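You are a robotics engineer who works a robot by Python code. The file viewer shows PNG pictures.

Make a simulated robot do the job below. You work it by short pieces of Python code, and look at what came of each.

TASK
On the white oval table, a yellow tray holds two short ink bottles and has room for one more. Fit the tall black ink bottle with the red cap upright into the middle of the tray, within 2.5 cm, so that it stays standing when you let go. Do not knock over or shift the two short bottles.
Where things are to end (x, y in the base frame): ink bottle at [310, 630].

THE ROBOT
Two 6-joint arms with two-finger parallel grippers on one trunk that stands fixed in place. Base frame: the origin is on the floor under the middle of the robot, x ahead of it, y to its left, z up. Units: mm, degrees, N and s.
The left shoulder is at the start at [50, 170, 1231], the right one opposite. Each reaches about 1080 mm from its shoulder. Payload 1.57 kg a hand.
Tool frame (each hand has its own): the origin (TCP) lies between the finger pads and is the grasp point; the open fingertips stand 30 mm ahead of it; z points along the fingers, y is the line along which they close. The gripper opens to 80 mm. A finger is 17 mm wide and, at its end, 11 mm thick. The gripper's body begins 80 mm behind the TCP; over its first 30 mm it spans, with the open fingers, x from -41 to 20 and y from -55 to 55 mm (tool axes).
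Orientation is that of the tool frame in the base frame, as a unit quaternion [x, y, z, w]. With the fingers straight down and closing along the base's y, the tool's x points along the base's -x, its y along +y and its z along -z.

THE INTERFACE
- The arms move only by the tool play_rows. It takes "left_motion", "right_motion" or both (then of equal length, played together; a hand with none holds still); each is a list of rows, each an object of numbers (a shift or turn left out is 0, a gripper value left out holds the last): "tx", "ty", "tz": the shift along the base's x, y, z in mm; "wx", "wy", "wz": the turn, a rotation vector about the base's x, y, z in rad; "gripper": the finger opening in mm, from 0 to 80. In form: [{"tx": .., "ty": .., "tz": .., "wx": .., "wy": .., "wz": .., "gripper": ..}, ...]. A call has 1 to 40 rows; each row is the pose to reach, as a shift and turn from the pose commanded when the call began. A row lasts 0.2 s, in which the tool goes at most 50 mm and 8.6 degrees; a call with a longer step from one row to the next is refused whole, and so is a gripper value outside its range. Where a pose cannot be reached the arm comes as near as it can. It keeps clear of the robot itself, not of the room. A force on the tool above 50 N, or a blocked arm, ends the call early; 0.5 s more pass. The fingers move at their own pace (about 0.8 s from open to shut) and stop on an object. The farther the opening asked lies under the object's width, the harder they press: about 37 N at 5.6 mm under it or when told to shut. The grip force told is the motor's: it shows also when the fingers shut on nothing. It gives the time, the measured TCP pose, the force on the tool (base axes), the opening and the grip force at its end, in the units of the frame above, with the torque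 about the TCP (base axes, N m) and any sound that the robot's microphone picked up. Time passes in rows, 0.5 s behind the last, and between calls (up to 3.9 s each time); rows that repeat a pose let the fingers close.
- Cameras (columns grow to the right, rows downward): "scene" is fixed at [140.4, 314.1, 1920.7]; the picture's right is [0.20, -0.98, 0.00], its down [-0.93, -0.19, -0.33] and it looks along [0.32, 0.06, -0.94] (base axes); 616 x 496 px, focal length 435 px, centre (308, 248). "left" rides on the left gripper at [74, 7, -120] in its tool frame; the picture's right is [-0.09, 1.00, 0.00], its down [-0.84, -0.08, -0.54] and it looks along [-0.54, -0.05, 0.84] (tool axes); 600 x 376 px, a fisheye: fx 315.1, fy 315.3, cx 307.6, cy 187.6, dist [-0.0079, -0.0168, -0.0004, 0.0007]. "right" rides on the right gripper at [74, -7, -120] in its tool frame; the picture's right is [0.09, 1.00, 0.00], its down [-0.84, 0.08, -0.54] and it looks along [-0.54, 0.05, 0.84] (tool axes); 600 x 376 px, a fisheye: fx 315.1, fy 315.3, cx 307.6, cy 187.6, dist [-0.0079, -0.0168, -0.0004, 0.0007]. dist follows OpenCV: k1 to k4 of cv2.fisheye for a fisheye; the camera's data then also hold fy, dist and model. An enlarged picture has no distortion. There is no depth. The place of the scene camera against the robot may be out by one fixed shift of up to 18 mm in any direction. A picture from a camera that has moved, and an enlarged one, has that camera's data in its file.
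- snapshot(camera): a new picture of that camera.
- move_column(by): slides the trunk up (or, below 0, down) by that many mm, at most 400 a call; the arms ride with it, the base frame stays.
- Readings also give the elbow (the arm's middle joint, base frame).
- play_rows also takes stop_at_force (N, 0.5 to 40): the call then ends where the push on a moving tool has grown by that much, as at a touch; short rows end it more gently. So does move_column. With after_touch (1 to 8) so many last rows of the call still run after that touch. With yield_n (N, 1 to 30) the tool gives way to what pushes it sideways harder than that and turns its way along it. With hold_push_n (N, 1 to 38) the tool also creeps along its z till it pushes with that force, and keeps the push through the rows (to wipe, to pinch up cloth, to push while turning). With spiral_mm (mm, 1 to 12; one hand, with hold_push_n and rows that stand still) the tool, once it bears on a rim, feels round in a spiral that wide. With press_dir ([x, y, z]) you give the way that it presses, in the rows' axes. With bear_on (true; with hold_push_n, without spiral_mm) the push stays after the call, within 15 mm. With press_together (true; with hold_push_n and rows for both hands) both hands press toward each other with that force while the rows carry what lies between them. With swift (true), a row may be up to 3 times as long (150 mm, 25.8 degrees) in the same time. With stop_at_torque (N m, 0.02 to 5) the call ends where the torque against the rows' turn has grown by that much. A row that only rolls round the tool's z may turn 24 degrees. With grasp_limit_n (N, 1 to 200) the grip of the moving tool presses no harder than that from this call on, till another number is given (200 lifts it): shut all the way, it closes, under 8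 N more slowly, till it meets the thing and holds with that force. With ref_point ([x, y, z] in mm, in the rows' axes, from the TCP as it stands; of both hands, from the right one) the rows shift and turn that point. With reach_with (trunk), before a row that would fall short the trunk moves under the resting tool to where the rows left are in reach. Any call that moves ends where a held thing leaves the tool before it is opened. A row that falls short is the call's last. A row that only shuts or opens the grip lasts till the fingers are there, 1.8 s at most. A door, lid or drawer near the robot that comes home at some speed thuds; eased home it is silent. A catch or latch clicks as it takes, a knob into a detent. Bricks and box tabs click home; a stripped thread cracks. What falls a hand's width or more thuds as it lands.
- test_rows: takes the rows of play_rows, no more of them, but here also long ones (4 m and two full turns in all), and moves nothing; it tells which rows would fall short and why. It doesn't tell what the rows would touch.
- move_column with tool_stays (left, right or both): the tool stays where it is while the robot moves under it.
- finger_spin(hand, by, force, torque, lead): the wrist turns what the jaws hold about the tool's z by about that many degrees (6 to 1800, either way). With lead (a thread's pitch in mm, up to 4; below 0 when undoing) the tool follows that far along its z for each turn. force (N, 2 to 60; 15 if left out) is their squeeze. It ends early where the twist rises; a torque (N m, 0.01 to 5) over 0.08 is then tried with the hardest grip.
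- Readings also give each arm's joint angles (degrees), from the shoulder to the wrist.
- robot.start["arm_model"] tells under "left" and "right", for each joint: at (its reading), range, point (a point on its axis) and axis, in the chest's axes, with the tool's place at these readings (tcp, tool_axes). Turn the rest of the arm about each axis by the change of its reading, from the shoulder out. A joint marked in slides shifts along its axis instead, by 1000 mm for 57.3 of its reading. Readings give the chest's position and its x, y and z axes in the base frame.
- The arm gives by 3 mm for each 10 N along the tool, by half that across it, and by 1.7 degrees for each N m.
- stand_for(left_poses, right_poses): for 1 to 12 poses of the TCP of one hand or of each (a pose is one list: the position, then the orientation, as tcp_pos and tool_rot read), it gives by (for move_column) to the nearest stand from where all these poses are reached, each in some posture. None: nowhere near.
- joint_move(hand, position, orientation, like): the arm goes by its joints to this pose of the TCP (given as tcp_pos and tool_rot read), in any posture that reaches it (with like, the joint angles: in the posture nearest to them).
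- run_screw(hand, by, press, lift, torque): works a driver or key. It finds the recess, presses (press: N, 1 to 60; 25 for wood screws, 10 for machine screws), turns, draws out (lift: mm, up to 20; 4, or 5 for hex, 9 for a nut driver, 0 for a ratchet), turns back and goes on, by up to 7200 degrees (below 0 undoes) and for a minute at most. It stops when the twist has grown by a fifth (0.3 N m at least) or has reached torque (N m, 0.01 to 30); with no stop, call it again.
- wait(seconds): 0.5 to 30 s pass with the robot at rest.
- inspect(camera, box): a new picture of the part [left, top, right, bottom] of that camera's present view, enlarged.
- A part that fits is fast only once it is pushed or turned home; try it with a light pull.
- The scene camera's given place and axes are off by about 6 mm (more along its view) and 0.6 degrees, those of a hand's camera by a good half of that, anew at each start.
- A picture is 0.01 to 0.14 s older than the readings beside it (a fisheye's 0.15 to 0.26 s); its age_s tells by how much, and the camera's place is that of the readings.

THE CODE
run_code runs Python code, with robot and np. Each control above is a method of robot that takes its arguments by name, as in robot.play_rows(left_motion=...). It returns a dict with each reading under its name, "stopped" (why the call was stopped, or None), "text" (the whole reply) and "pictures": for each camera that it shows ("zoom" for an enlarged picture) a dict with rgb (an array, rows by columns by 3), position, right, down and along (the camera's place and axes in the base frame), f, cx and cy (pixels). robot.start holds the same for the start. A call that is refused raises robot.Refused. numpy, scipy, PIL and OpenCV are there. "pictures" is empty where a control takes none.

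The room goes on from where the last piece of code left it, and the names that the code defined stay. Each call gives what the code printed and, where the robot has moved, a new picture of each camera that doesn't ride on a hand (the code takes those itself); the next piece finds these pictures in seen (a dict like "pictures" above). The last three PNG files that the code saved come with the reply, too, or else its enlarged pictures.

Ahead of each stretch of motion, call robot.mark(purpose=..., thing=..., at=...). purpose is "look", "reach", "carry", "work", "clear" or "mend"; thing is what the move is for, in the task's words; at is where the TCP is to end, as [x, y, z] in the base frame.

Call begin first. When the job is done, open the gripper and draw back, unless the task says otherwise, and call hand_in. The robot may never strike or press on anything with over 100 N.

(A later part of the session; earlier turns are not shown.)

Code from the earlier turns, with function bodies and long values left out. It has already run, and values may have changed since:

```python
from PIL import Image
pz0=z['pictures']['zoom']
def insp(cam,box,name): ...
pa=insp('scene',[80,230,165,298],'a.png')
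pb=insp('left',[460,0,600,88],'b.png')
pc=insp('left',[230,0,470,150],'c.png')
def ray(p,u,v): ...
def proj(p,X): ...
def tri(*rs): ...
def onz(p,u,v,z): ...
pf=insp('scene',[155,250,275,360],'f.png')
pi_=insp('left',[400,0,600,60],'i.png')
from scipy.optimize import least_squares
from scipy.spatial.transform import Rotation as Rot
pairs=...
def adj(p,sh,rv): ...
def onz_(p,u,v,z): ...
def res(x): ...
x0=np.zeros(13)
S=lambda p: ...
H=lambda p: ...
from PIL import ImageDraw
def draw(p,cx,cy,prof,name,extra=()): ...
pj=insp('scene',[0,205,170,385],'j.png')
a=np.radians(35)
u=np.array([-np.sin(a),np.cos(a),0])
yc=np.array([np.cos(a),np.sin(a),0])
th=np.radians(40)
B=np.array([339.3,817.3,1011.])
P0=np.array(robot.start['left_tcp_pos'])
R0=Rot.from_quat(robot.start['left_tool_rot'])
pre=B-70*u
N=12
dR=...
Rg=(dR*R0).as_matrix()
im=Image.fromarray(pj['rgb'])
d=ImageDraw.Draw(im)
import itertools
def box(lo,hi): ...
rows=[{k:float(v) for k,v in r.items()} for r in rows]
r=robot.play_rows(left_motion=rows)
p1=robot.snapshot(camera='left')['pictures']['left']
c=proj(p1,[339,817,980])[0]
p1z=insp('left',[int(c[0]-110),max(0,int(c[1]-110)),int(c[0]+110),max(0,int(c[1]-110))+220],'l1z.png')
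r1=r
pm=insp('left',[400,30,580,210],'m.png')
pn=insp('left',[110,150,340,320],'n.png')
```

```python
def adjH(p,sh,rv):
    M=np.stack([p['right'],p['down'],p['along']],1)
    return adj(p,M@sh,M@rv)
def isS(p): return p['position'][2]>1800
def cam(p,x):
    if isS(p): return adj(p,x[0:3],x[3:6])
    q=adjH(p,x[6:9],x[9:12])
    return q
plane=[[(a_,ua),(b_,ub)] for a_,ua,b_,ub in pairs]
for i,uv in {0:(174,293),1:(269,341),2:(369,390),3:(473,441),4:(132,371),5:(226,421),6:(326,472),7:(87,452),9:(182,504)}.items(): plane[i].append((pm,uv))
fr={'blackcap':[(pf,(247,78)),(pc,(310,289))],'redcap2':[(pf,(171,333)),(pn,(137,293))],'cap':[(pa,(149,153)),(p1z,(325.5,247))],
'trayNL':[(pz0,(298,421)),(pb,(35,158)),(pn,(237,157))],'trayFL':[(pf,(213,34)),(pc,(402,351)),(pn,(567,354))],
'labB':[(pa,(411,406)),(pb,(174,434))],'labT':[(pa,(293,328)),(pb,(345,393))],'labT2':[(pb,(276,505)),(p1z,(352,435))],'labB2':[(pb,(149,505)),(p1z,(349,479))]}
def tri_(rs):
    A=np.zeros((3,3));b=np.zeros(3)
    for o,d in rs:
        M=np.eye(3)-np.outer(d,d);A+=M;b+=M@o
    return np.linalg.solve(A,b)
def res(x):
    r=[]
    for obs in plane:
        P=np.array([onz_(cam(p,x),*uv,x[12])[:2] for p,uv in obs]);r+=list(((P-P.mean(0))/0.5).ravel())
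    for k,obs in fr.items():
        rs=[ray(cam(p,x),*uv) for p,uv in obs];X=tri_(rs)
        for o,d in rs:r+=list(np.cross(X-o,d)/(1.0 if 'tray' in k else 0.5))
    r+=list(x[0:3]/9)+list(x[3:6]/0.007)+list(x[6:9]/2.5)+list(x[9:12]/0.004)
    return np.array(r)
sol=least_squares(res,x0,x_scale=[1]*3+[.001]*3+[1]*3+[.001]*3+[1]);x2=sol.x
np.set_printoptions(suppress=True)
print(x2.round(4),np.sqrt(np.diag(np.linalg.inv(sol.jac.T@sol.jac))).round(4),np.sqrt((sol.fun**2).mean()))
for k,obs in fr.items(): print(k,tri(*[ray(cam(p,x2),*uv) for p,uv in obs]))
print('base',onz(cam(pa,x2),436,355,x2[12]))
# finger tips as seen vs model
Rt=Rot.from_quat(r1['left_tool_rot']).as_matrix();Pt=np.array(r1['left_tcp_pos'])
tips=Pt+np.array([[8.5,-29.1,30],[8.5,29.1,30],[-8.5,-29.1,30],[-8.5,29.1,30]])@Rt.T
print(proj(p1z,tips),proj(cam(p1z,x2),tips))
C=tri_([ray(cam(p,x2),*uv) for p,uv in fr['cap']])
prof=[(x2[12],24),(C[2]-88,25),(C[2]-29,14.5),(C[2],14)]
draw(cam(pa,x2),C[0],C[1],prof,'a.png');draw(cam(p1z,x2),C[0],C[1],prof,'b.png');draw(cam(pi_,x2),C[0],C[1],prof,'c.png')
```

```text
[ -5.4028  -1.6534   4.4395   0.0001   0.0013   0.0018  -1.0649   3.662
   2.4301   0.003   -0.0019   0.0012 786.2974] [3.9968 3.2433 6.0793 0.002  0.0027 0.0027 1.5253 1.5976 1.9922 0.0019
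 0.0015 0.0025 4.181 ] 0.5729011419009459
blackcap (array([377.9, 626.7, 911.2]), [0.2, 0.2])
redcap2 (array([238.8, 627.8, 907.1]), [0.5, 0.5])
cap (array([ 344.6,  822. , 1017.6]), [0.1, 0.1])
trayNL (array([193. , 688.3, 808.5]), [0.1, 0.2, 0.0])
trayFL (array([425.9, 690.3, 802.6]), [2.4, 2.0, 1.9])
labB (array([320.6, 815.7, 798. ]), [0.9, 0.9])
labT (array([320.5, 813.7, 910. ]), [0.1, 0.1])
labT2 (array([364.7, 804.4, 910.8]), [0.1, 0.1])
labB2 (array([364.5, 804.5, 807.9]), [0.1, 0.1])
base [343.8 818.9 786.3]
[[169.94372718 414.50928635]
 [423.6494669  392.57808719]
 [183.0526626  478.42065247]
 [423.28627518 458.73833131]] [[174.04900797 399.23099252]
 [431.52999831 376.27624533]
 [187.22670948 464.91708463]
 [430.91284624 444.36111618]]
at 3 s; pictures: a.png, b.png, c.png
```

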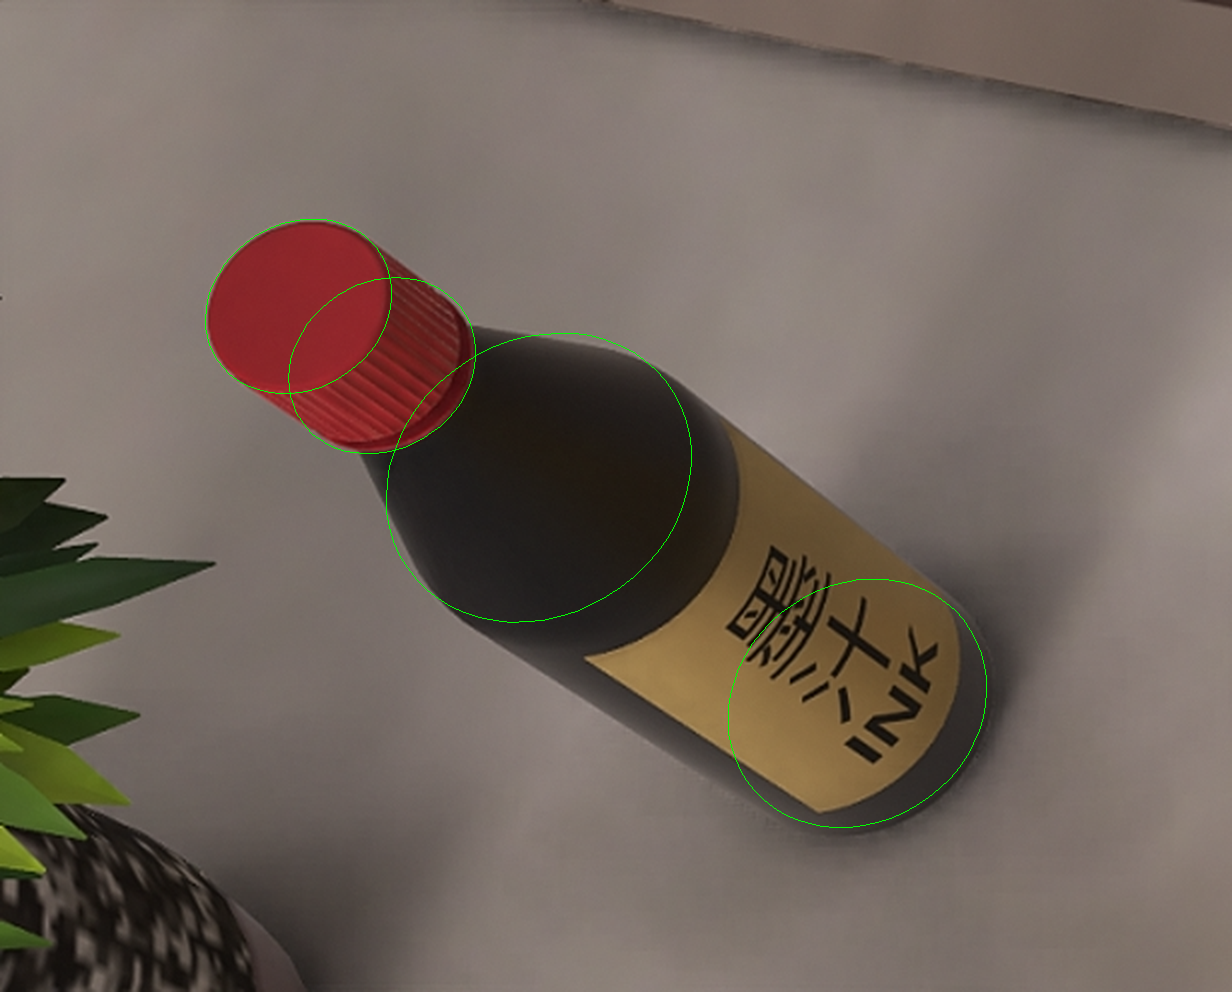

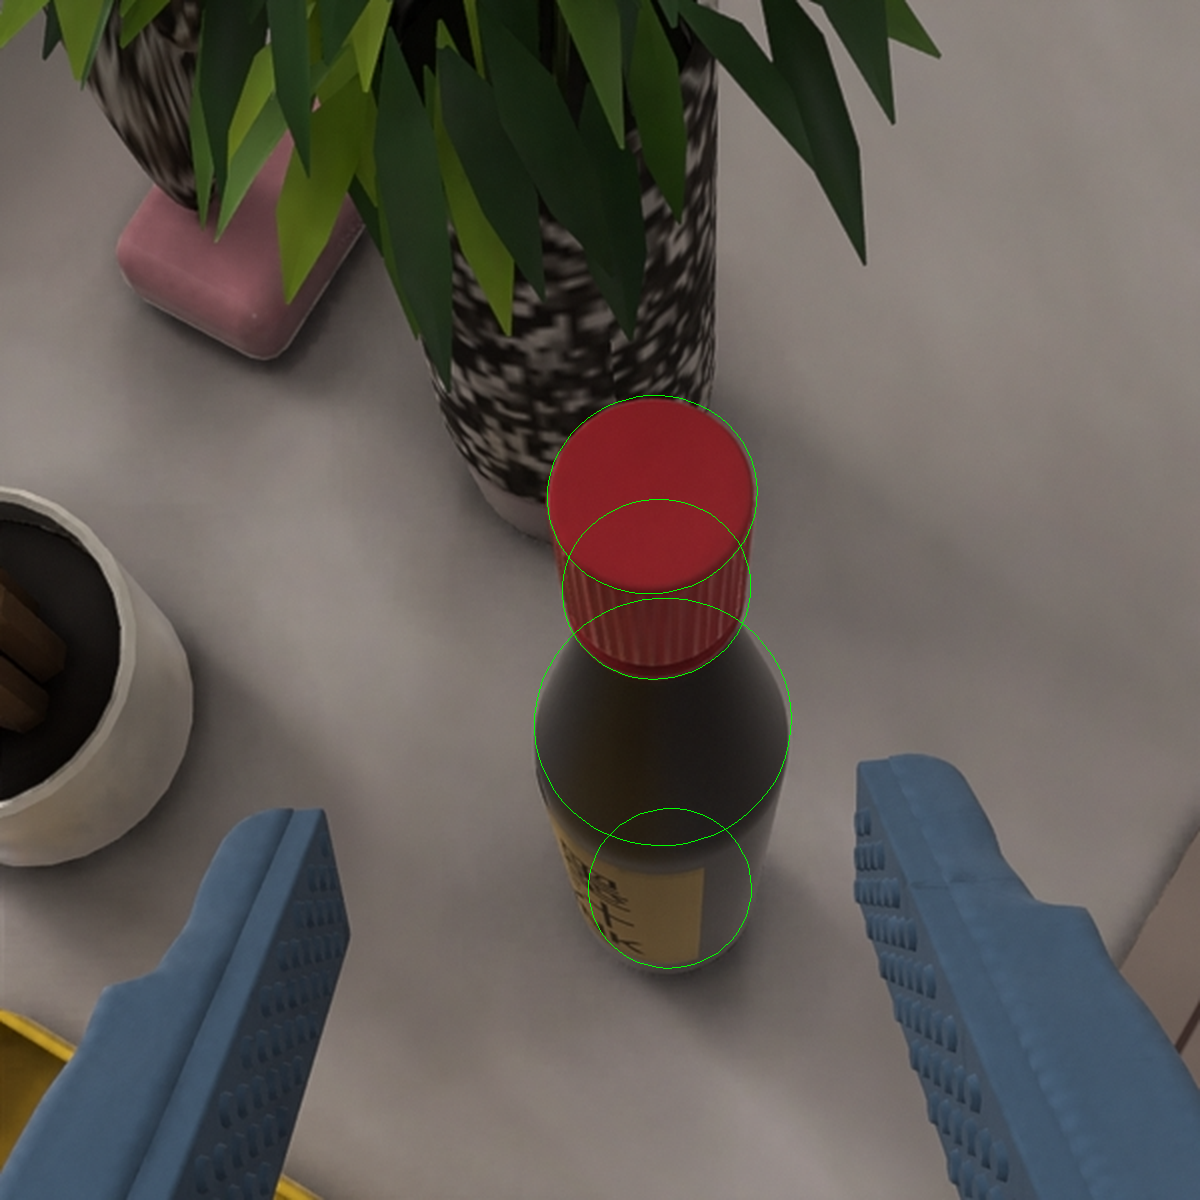

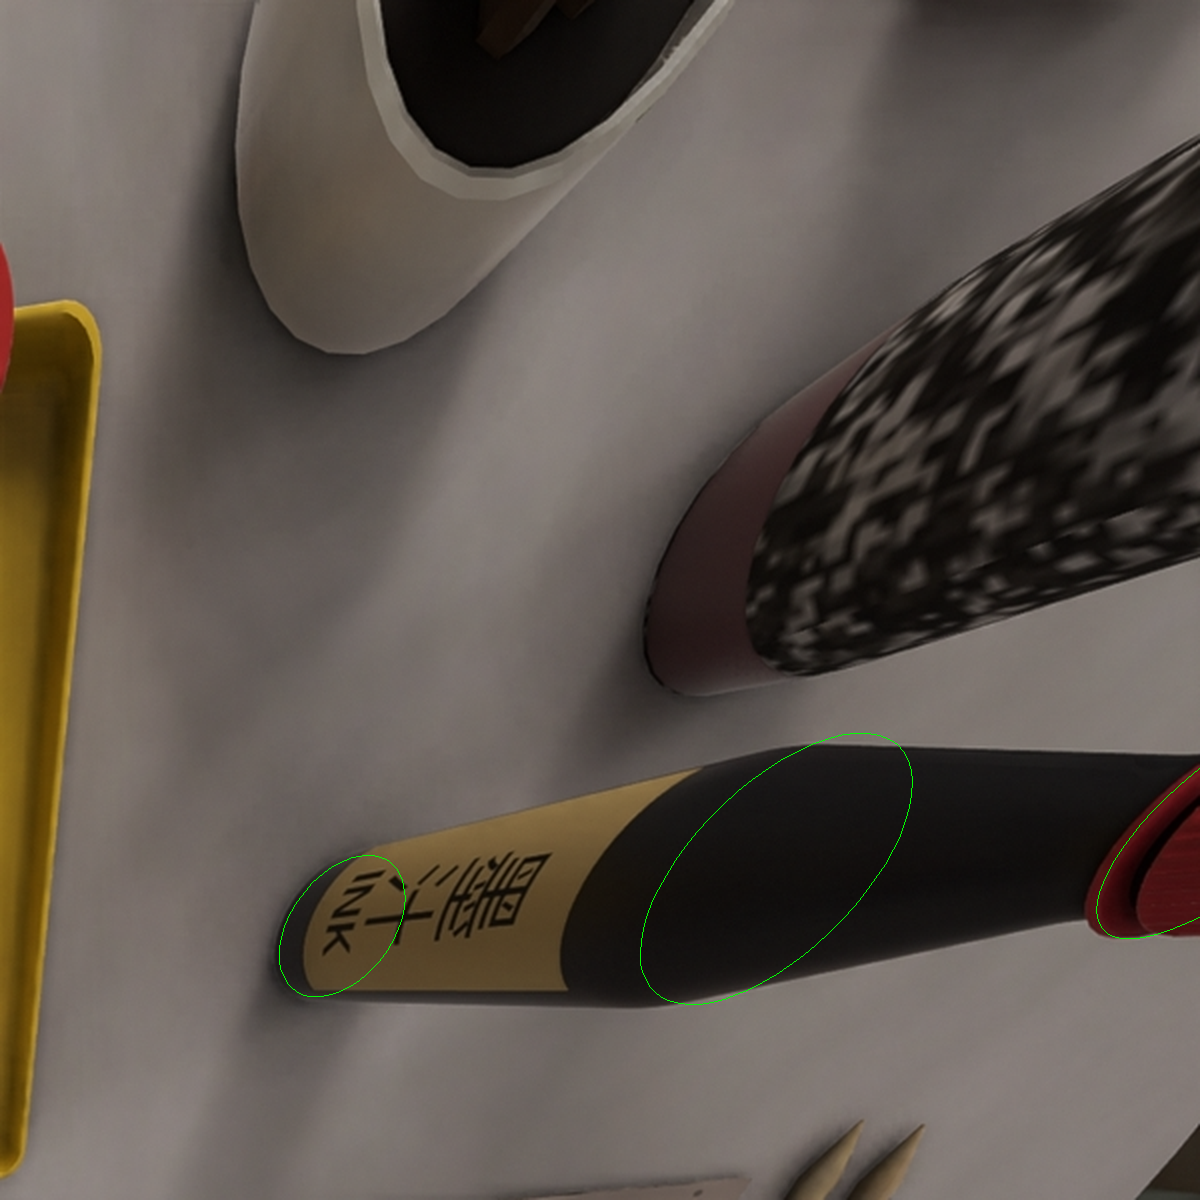

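```python
robot.mark(purpose="reach",thing="tall black ink bottle with the red cap",at=[345,822,1002])
r=robot.move_column(by=-58);print(r['text']);r2=r
p2=robot.snapshot(camera='left')['pictures']['left']
p2z=insp('left',[200,0,420,220],'l2z.png')
draw(cam(p2z,x2),C[0],C[1],prof,'b.png')
```

```text
clock: 4.3
left_tcp_pos: [379.0, 759.5, 1001.9]
left_tool_rot: [0.434, 0.834, 0.157, -0.303]
left_wrist_force: [0.2, 0.1, -0.3]
left_ft_torque: [0.02, 0.02, 0.01]
left_gripper_width: 58.2
left_grasp_force: 0.1
left_joint angles: [49.2, 0.0, 6.5, 6.5, -39.0, -80.9, -101.1]
left_elbow: [392.4, 568.7, 1174.0]
right_tcp_pos: [794.0, -169.8, 952.2]
right_tool_rot: [0.0, 1.0, -0.002, -0.001]
right_wrist_force: [-0.6, -0.8, 0.8]
right_ft_torque: [0.01, 0.01, 0.02]
right_gripper_width: 80.0
right_grasp_force: 0.1
right_joint angles: [0.0, 0.0, 8.8, 10.8, -0.1, -90.0, 0.0]
right_elbow: [692.2, -170.0, 1175.9]
trunk travel left (down, up): [-678.0, 292.0]
chest position: [0.9, 0.7, 1172.0]
chest axes: [[1.0, 0.0, -0.0012], [0.0, 1.0, -0.0007], [0.0012, 0.0007, 1.0]]
l2z.png (600, 600, 3) {'position': array([ 395.8,  746.4, 1143.3]), 'right': array([ 0.8557,  0.5137, -0.0623]), 'down': array([ 0.5047, -0.855 , -0.1201]), 'along': array([-0.1149,  0.0714, -0.9909]), 'f': 710.6, 'cx': 292.5, 'cy': 517.6, 'age_s': 0.189}
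at 4 s; pictures: scene, l2z.png, b.png
```

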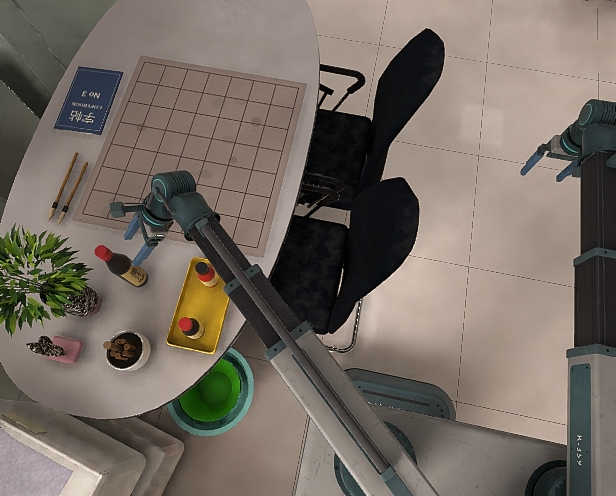

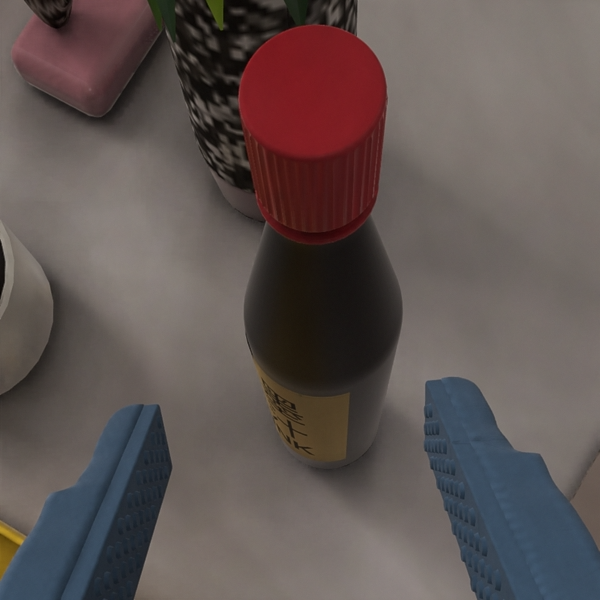

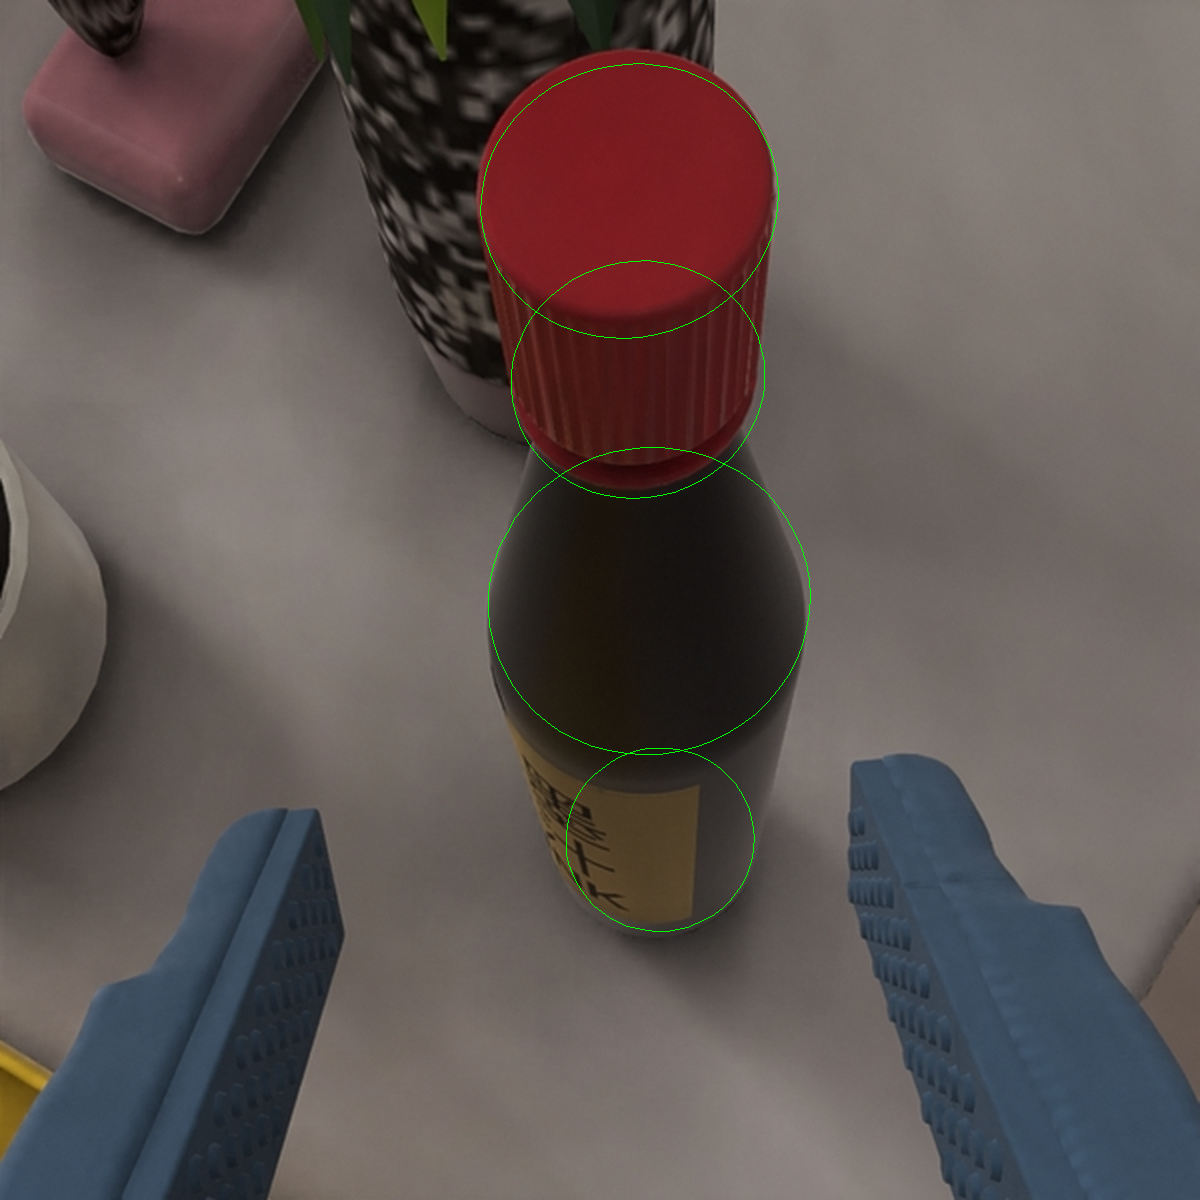

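```python
G=np.array([345.8,821.6,1002.])
robot.mark(purpose="reach",thing="tall black ink bottle with the red cap",at=G.tolist())
d=G-np.array(r2['left_tcp_pos'])
sm=lambda t:t*t*(3-2*t)
rows=[dict(tx=float(d[0]*sm(i/6)),ty=float(d[1]*sm(i/6))) for i in range(1,7)]
r3=robot.play_rows(left_motion=rows);print(r3['text'])
p3z=insp('left',[200,90,420,310],'l3z.png')
print(proj(cam(p3z,x2),[C,np.array(r3['left_tcp_pos'])+[0,0,17]]))
```

```text
clock: 6.2
left_tcp_pos: [346.5, 823.1, 1002.2]
left_tool_rot: [0.435, 0.834, 0.157, -0.302]
left_wrist_force: [-1.0, -0.2, 0.2]
left_ft_torque: [-0.01, -0.03, -0.03]
left_gripper_width: 58.2
left_grasp_force: 0.1
left_joint angles: [55.0, 0.0, 7.3, 7.3, -38.1, -77.3, -105.7]
left_elbow: [365.8, 626.0, 1172.8]
right_tcp_pos: [794.2, -169.7, 952.1]
right_tool_rot: [0.0, 1.0, -0.002, -0.001]
right_wrist_force: [0.6, -1.0, 0.5]
right_ft_torque: [-0.01, -0.02, 0.0]
right_gripper_width: 80.0
right_grasp_force: 0.0
right_joint angles: [0.0, 0.0, 8.8, 10.8, 0.0, -90.0, 0.0]
right_elbow: [692.2, -170.0, 1175.9]
left joints allow a turn about the tool's z of: [60.0, -270.0]
trunk travel left (down, up): [-678.0, 292.0]
chest position: [1.0, 0.8, 1172.0]
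chest axes: [[1.0, 0.0, -0.0012], [0.0, 1.0, -0.0008], [0.0012, 0.0008, 1.0]]
l3z.png (600, 600, 3) {'position': array([ 363.7,  809.7, 1141.2]), 'right': array([ 0.8561,  0.5131, -0.0618]), 'down': array([ 0.5041, -0.8554, -0.1193]), 'along': array([-0.1141,  0.0711, -0.9909]), 'f': 776.8, 'cx': 292.7, 'cy': 263.2, 'age_s': 0.179}
[[285.52183009 208.21214308]
 [298.932577   206.42948368]]
at 6 s; pictures: scene, l3z.png
```

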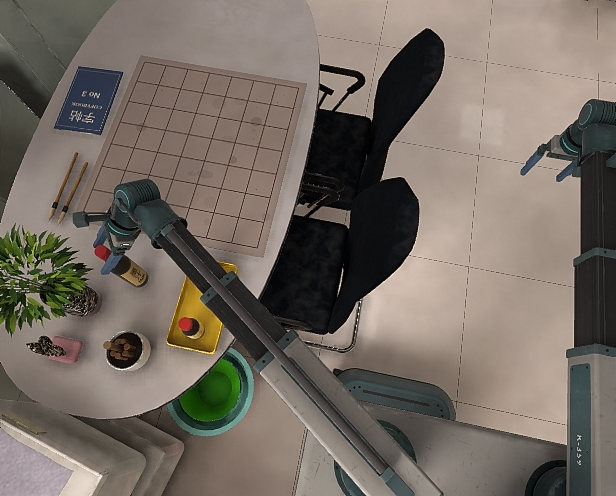

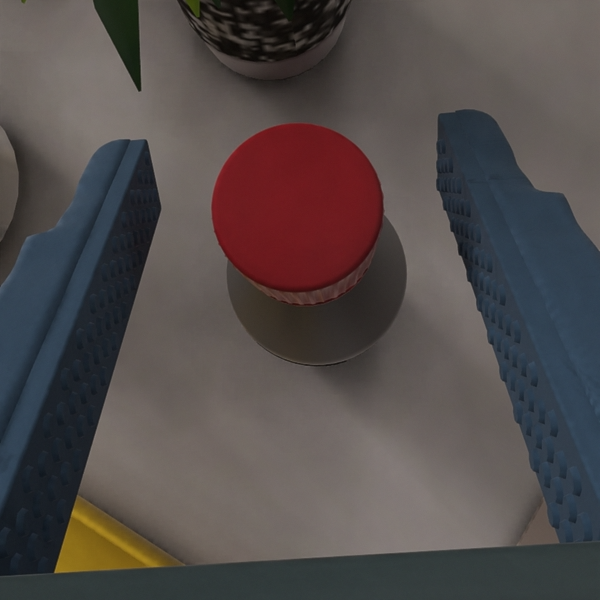

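```python
r4=robot.play_rows(left_motion=[dict(gripper=0)])
print({k:r4[k] for k in('left_tcp_pos','left_gripper_width','left_grasp_force','left_wrist_force','stopped')})
if 22<r4['left_gripper_width']<32 and r4['left_grasp_force']>20:
    robot.mark(purpose="carry",thing="tall black ink bottle with the red cap",at=[309,629,1006])
    r5=robot.move_column(by=45);print(r5['text'])
p5z=insp('left',[200,90,420,310],'l5z.png')
p5s=insp('scene',[70,215,250,360],'s5.png')
```

```text
{'left_tcp_pos': [347.0, 823.3, 1002.3], 'left_gripper_width': 26.8, 'left_grasp_force': 37.2, 'left_wrist_force': [0.8, 0.4, -0.2], 'stopped': None}
clock: 8.5
left_tcp_pos: [345.9, 821.5, 1047.4]
left_tool_rot: [0.436, 0.833, 0.156, -0.303]
left_wrist_force: [0.3, -0.8, -2.6]
left_ft_torque: [-0.02, -0.02, -0.01]
left_gripper_width: 26.8
left_grasp_force: 36.7
left_joint angles: [55.0, 0.0, 7.3, 7.3, -38.1, -77.4, -105.8]
left_elbow: [368.0, 623.3, 1216.6]
right_tcp_pos: [793.8, -168.8, 997.3]
right_tool_rot: [0.0, 1.0, -0.002, -0.001]
right_wrist_force: [-0.6, -1.3, 0.6]
right_ft_torque: [-0.03, -0.03, 0.01]
right_gripper_width: 80.0
right_grasp_force: 0.0
right_joint angles: [0.0, 0.0, 8.8, 10.8, 0.0, -90.0, 0.0]
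right_elbow: [693.5, -170.2, 1219.3]
trunk travel left (down, up): [-723.0, 247.0]
chest position: [1.5, 0.5, 1216.9]
chest axes: [[1.0, 0.0, -0.0014], [0.0, 1.0, -0.0011], [0.0014, 0.0011, 1.0]]
l5z.png (600, 600, 3) {'position': array([ 363.8,  809.1, 1187.2]), 'right': array([ 0.8571,  0.5111, -0.0644]), 'down': array([ 0.5017, -0.8565, -0.1204]), 'along': array([-0.1167,  0.0709, -0.9907]), 'f': 776.8, 'cx': 292.7, 'cy': 263.2, 'age_s': 0.167}
s5.png (496, 616, 3) {'position': array([ 140.4,  314.1, 1920.7]), 'right': array([ 0.1976, -0.9803,  0.    ]), 'down': array([-0.9261, -0.1867, -0.3278]), 'along': array([ 0.3214,  0.0648, -0.9447]), 'f': 1486.7, 'cx': 814.3, 'cy': 112.9, 'age_s': 0.044}
at 8 s; pictures: scene, l5z.png, s5.png
```

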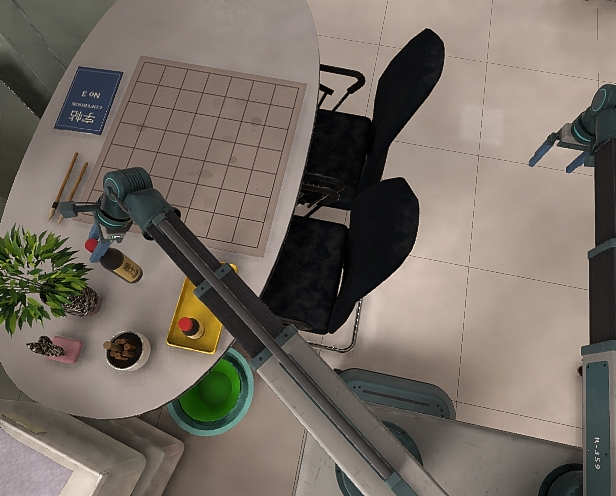

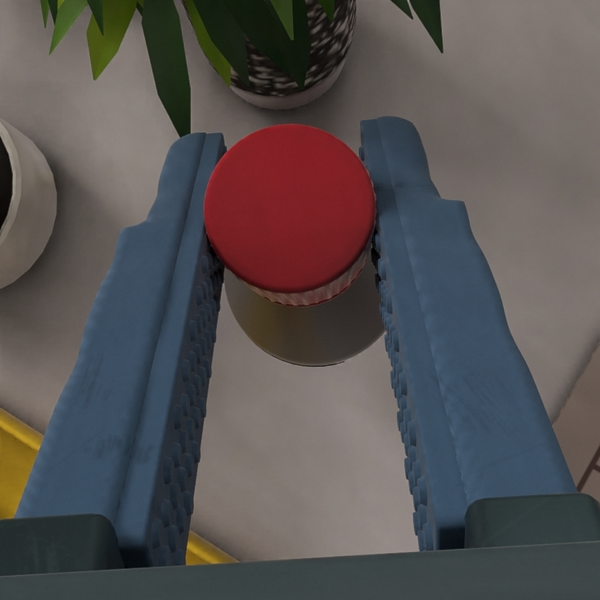

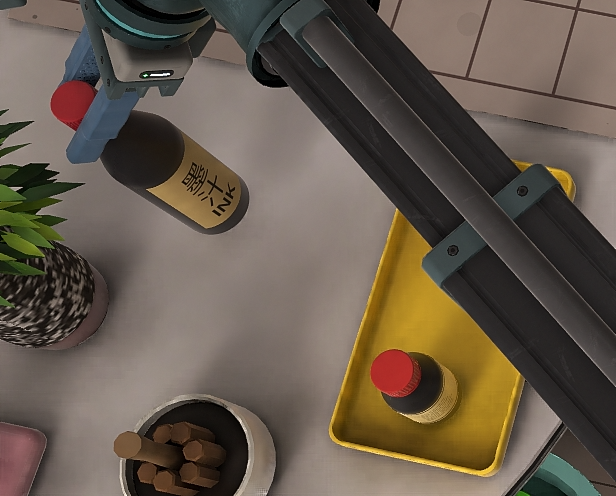

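```python
A=np.array(r5['left_tcp_pos'][:2]);K=np.array([310,745.]);E=np.array([310,629.5])
rows=[];N=14
for i in range(1,N+1):
    s=sm(i/N);q=(1-s)**2*A+2*s*(1-s)*K+s*s*E-A
    rows.append(dict(tx=float(q[0]),ty=float(q[1])))
t=robot.test_rows(left_motion=rows)['text'];print(t)
if 'every row' in t:
    robot.mark(purpose="carry",thing="tall black ink bottle with the red cap",at=[310,630,1006])
    r6=robot.play_rows(left_motion=rows);print(r6['text'])
    p6=robot.snapshot(camera='left')['pictures']['left'];Image.fromarray(p6['rgb']).save('l6.png')
    p6z=insp('left',[170,70,450,330],'l6z.png')
    p6s=insp('scene',[140,250,260,360],'s6.png')
```

```text
every row is in reach
clock: 11.7
left_tcp_pos: [310.1, 631.1, 1047.2]
left_tool_rot: [0.435, 0.833, 0.157, -0.304]
left_wrist_force: [0.3, -0.4, -2.1]
left_ft_torque: [0.0, -0.01, -0.01]
left_gripper_width: 26.8
left_grasp_force: 37.1
left_joint angles: [45.4, 0.0, 2.4, 2.4, -39.6, -83.5, -98.1]
left_elbow: [321.8, 440.2, 1218.9]
right_tcp_pos: [794.0, -169.3, 997.3]
right_tool_rot: [0.0, 1.0, -0.002, -0.001]
right_wrist_force: [-0.3, 0.2, -0.8]
right_ft_torque: [0.02, 0.04, -0.03]
right_gripper_width: 80.0
right_grasp_force: 0.1
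right_joint angles: [0.0, 0.0, 8.8, 10.8, 0.0, -90.0, 0.0]
right_elbow: [691.6, -169.0, 1217.4]
left joints allow a turn about the tool's z of: [70.0, -270.0]
trunk travel left (down, up): [-723.0, 247.0]
chest position: [1.3, -0.0, 1216.8]
chest axes: [[1.0, 0.0, -0.0013], [0.0, 1.0, -0.0007], [0.0013, 0.0007, 1.0]]
l6z.png (600, 600, 3) {'position': array([ 328.1,  616.3, 1188.4]), 'right': array([ 0.8571,  0.5113, -0.0632]), 'down': array([ 0.5018, -0.8563, -0.1218]), 'along': array([-0.1165,  0.0727, -0.9905]), 'f': 577.6, 'cx': 293.8, 'cy': 269.6, 'age_s': 0.178}
s6.png (496, 616, 3) {'position': array([ 140.4,  314.1, 1920.7]), 'right': array([ 0.1976, -0.9803,  0.    ]), 'down': array([-0.9261, -0.1867, -0.3278]), 'along': array([ 0.3214,  0.0648, -0.9447]), 'f': 1959.8, 'cx': 795.0, 'cy': -9.0, 'age_s': 0.022}
at 12 s; pictures: scene, l6.png, l6z.png, s6.png
```

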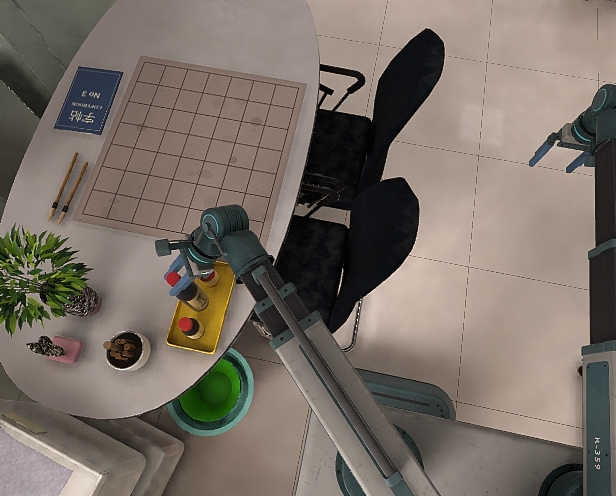

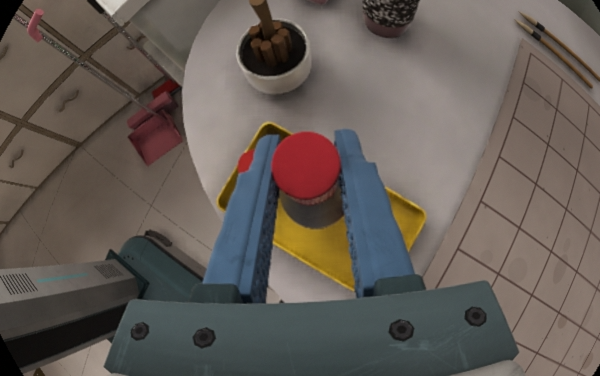

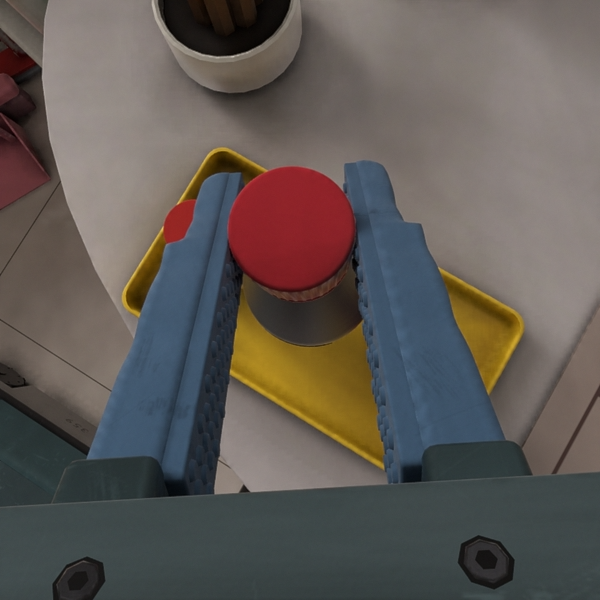

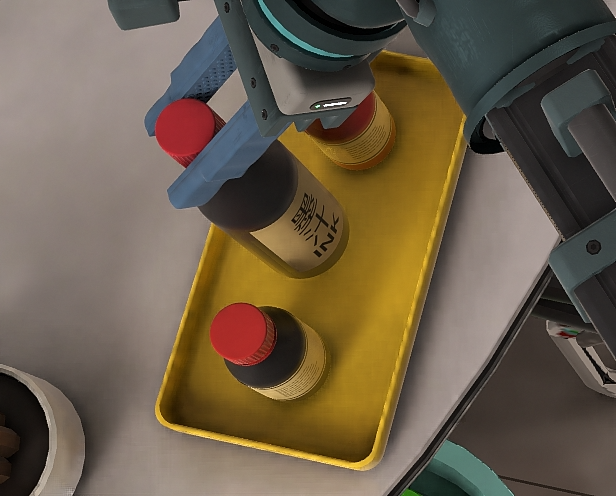

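```python
print('tray centre',(onz(cam(p6z,x2),124,302,806)+onz(cam(p6z,x2),523,322,806))/2)
robot.mark(purpose="carry",thing="tall black ink bottle with the red cap",at=[310,630,1005])
r7=robot.move_column(by=-44,stop_at_force=2.5);print(r7['text'])
p7z=insp('left',[170,70,450,330],'l7z.png')
p7s=insp('scene',[140,250,260,360],'s7.png')
```

```text
tray centre [311.15 625.55 806.  ]
clock: 15.1
left_tcp_pos: [310.2, 630.6, 1006.3]
left_tool_rot: [0.435, 0.833, 0.157, -0.304]
left_wrist_force: [0.2, -0.2, -1.3]
left_ft_torque: [0.04, -0.01, -0.01]
left_gripper_width: 26.8
left_grasp_force: 36.9
left_joint angles: [45.4, 0.0, 2.4, 2.4, -39.5, -83.5, -98.1]
left_elbow: [318.1, 443.4, 1174.6]
right_tcp_pos: [793.6, -168.4, 954.2]
right_tool_rot: [0.0, 1.0, -0.002, -0.001]
right_wrist_force: [0.0, -0.1, 0.0]
right_ft_torque: [-0.04, -0.01, 0.03]
right_gripper_width: 80.0
right_grasp_force: 0.0
right_joint angles: [0.0, 0.0, 8.8, 10.9, 0.0, -90.1, 0.0]
right_elbow: [694.4, -170.2, 1174.9]
trunk travel left (down, up): [-681.0, 289.0]
chest position: [1.8, 0.4, 1175.9]
chest axes: [[1.0, 0.0, -0.0012], [0.0, 1.0, -0.0006], [0.0012, 0.0006, 1.0]]
stopped: the force on the tool changed by as much as was asked; the commanded pose is now the measured one
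l7z.png (600, 600, 3) {'position': array([ 328.8,  618.7, 1145.8]), 'right': array([ 0.8562,  0.5129, -0.0623]), 'down': array([ 0.5036, -0.8553, -0.1214]), 'along': array([-0.1155,  0.0726, -0.9906]), 'f': 577.6, 'cx': 293.8, 'cy': 269.6, 'age_s': 0.18}
s7.png (496, 616, 3) {'position': array([ 140.4,  314.1, 1920.7]), 'right': array([ 0.1976, -0.9803,  0.    ]), 'down': array([-0.9261, -0.1867, -0.3278]), 'along': array([ 0.3214,  0.0648, -0.9447]), 'f': 1959.8, 'cx': 795.0, 'cy': -9.0, 'age_s': 0.024}
at 15 s; pictures: scene, l7z.png, s7.png
```

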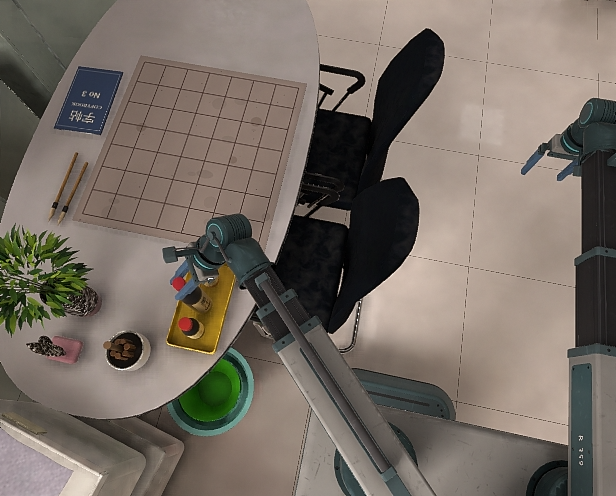

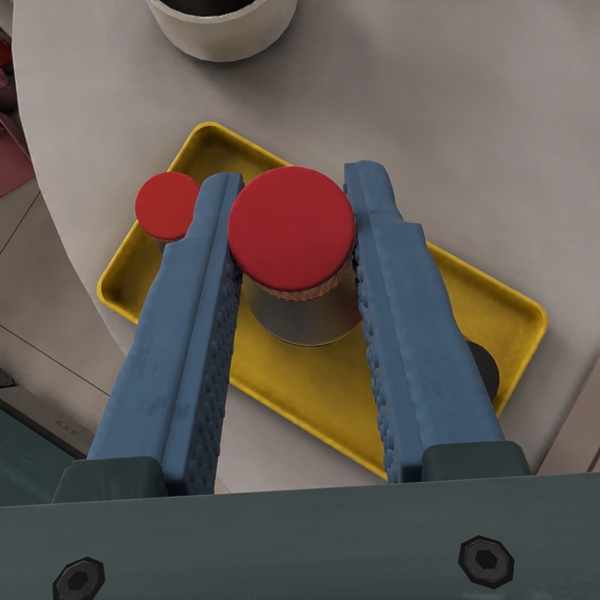

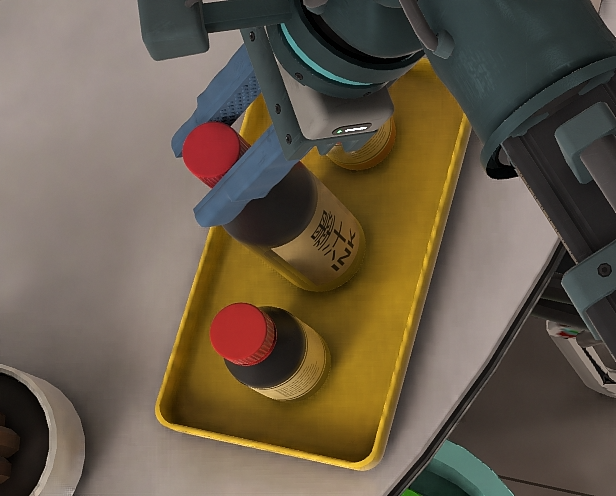

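```python
d=-u*120
end=np.array(r7['left_tcp_pos'])+d
rows=[dict(gripper=64)]+[dict(tx=float(d[0]*sm(i/7)),ty=float(d[1]*sm(i/7)),gripper=min(80,64+4*i)) for i in range(1,8)]
t=robot.test_rows(left_motion=rows)['text'];print(t)
if 'every row' in t:
    robot.mark(purpose="clear",thing="tall black ink bottle with the red cap",at=end.round().tolist())
    r8=robot.play_rows(left_motion=rows);print(r8['text'])
    p8z=insp('left',[170,0,450,240],'l8z.png')
    p8s=insp('scene',[155,250,275,360],'s8.png')
    Image.fromarray(np.hstack([pf['rgb'],p8s['rgb']])).save('s8.png')
```

```text
every row is in reach
clock: 18.4
left_tcp_pos: [378.7, 531.5, 1006.7]
left_tool_rot: [0.436, 0.833, 0.154, -0.305]
left_wrist_force: [-0.1, -0.5, 0.2]
left_ft_torque: [0.02, -0.04, 0.04]
left_gripper_width: 79.5
left_grasp_force: 0.1
left_joint angles: [31.1, 0.0, 2.2, 2.2, -39.8, -92.8, -87.3]
left_elbow: [375.5, 362.6, 1172.9]
right_tcp_pos: [793.4, -168.6, 954.2]
right_tool_rot: [0.0, 1.0, -0.002, -0.001]
right_wrist_force: [0.0, -0.8, 0.3]
right_ft_torque: [0.03, 0.03, 0.01]
right_gripper_width: 80.0
right_grasp_force: 0.0
right_joint angles: [0.0, 0.0, 8.8, 10.8, 0.0, -90.0, 0.0]
right_elbow: [694.4, -170.2, 1174.9]
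left joints allow a turn about the tool's z of: [80.0, -260.0]
trunk travel left (down, up): [-681.0, 289.0]
chest position: [1.9, 0.2, 1176.0]
chest axes: [[1.0, 0.0, -0.0013], [0.0, 1.0, -0.0004], [0.0013, 0.0004, 1.0]]
l8z.png (600, 600, 3) {'position': array([ 396.1,  519.7, 1146.3]), 'right': array([ 0.8564,  0.5118, -0.0682]), 'down': array([ 0.5024, -0.8564, -0.1187]), 'along': array([-0.1193,  0.0674, -0.9906]), 'f': 538.2, 'cx': 293.7, 'cy': 452.6, 'age_s': 0.175}
s8.png (496, 616, 3) {'position': array([ 140.4,  314.1, 1920.7]), 'right': array([ 0.1976, -0.9803,  0.    ]), 'down': array([-0.9261, -0.1867, -0.3278]), 'along': array([ 0.3214,  0.0648, -0.9447]), 'f': 1959.8, 'cx': 727.3, 'cy': -9.0, 'age_s': 0.019}
at 18 s; pictures: scene, l8z.png, s8.png
```

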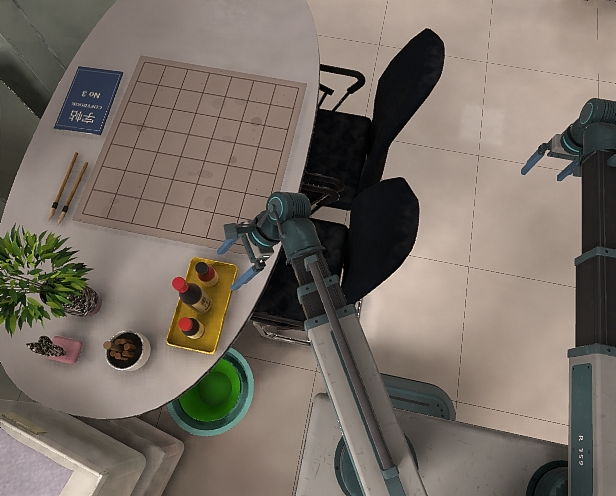

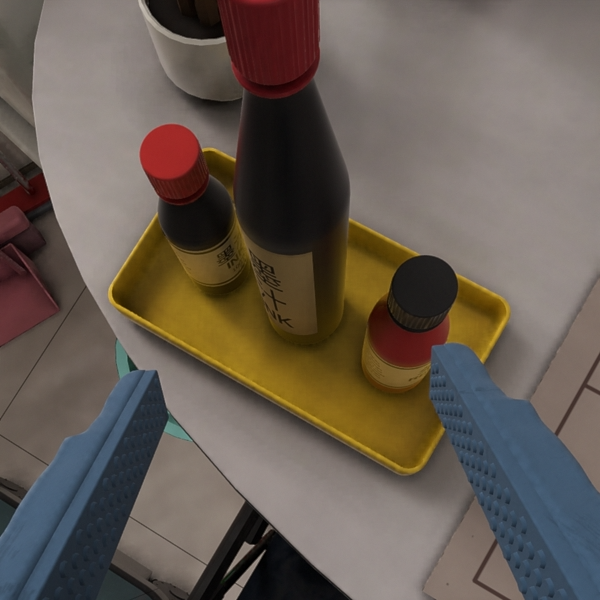

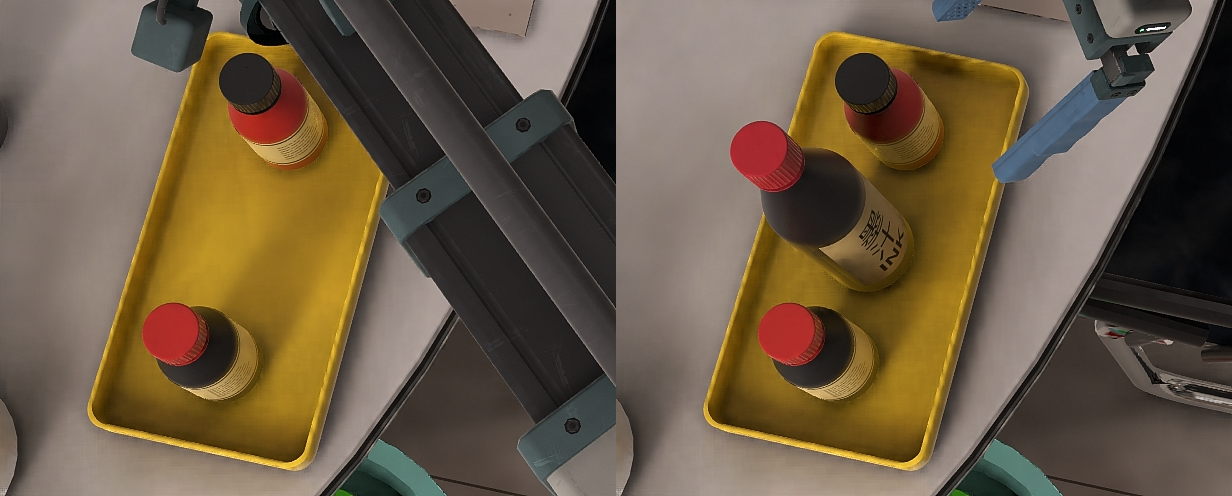

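```python
q=cam(p8s,x2)
print('cap',onz(q,760-616,151,1022),'base',onz(q,872-616,252,788))
print('tray middle',np.mean([onz(q,a-616,b,806) for a,b in[(822,35),(1025,73),(927,466),(706,422)]],0))
print('short caps now/before',onz(q,863-616,78,910),onz(q,247,78,910),onz(q,787-616,333,908),onz(q,171,333,908))
```

```text
cap [ 307.   630.1 1022. ] base [306.1 630.  788. ]
tray middle [308.65 626.8  806.  ]
short caps now/before [378.4 626.9 910. ] [378.4 626.9 910. ] [238.3 627.9 908. ] [238.3 627.9 908. ]
at 18 s; pictures: none, as the robot has not moved
```

Request:
hand_in()

```text
Handed in.
```

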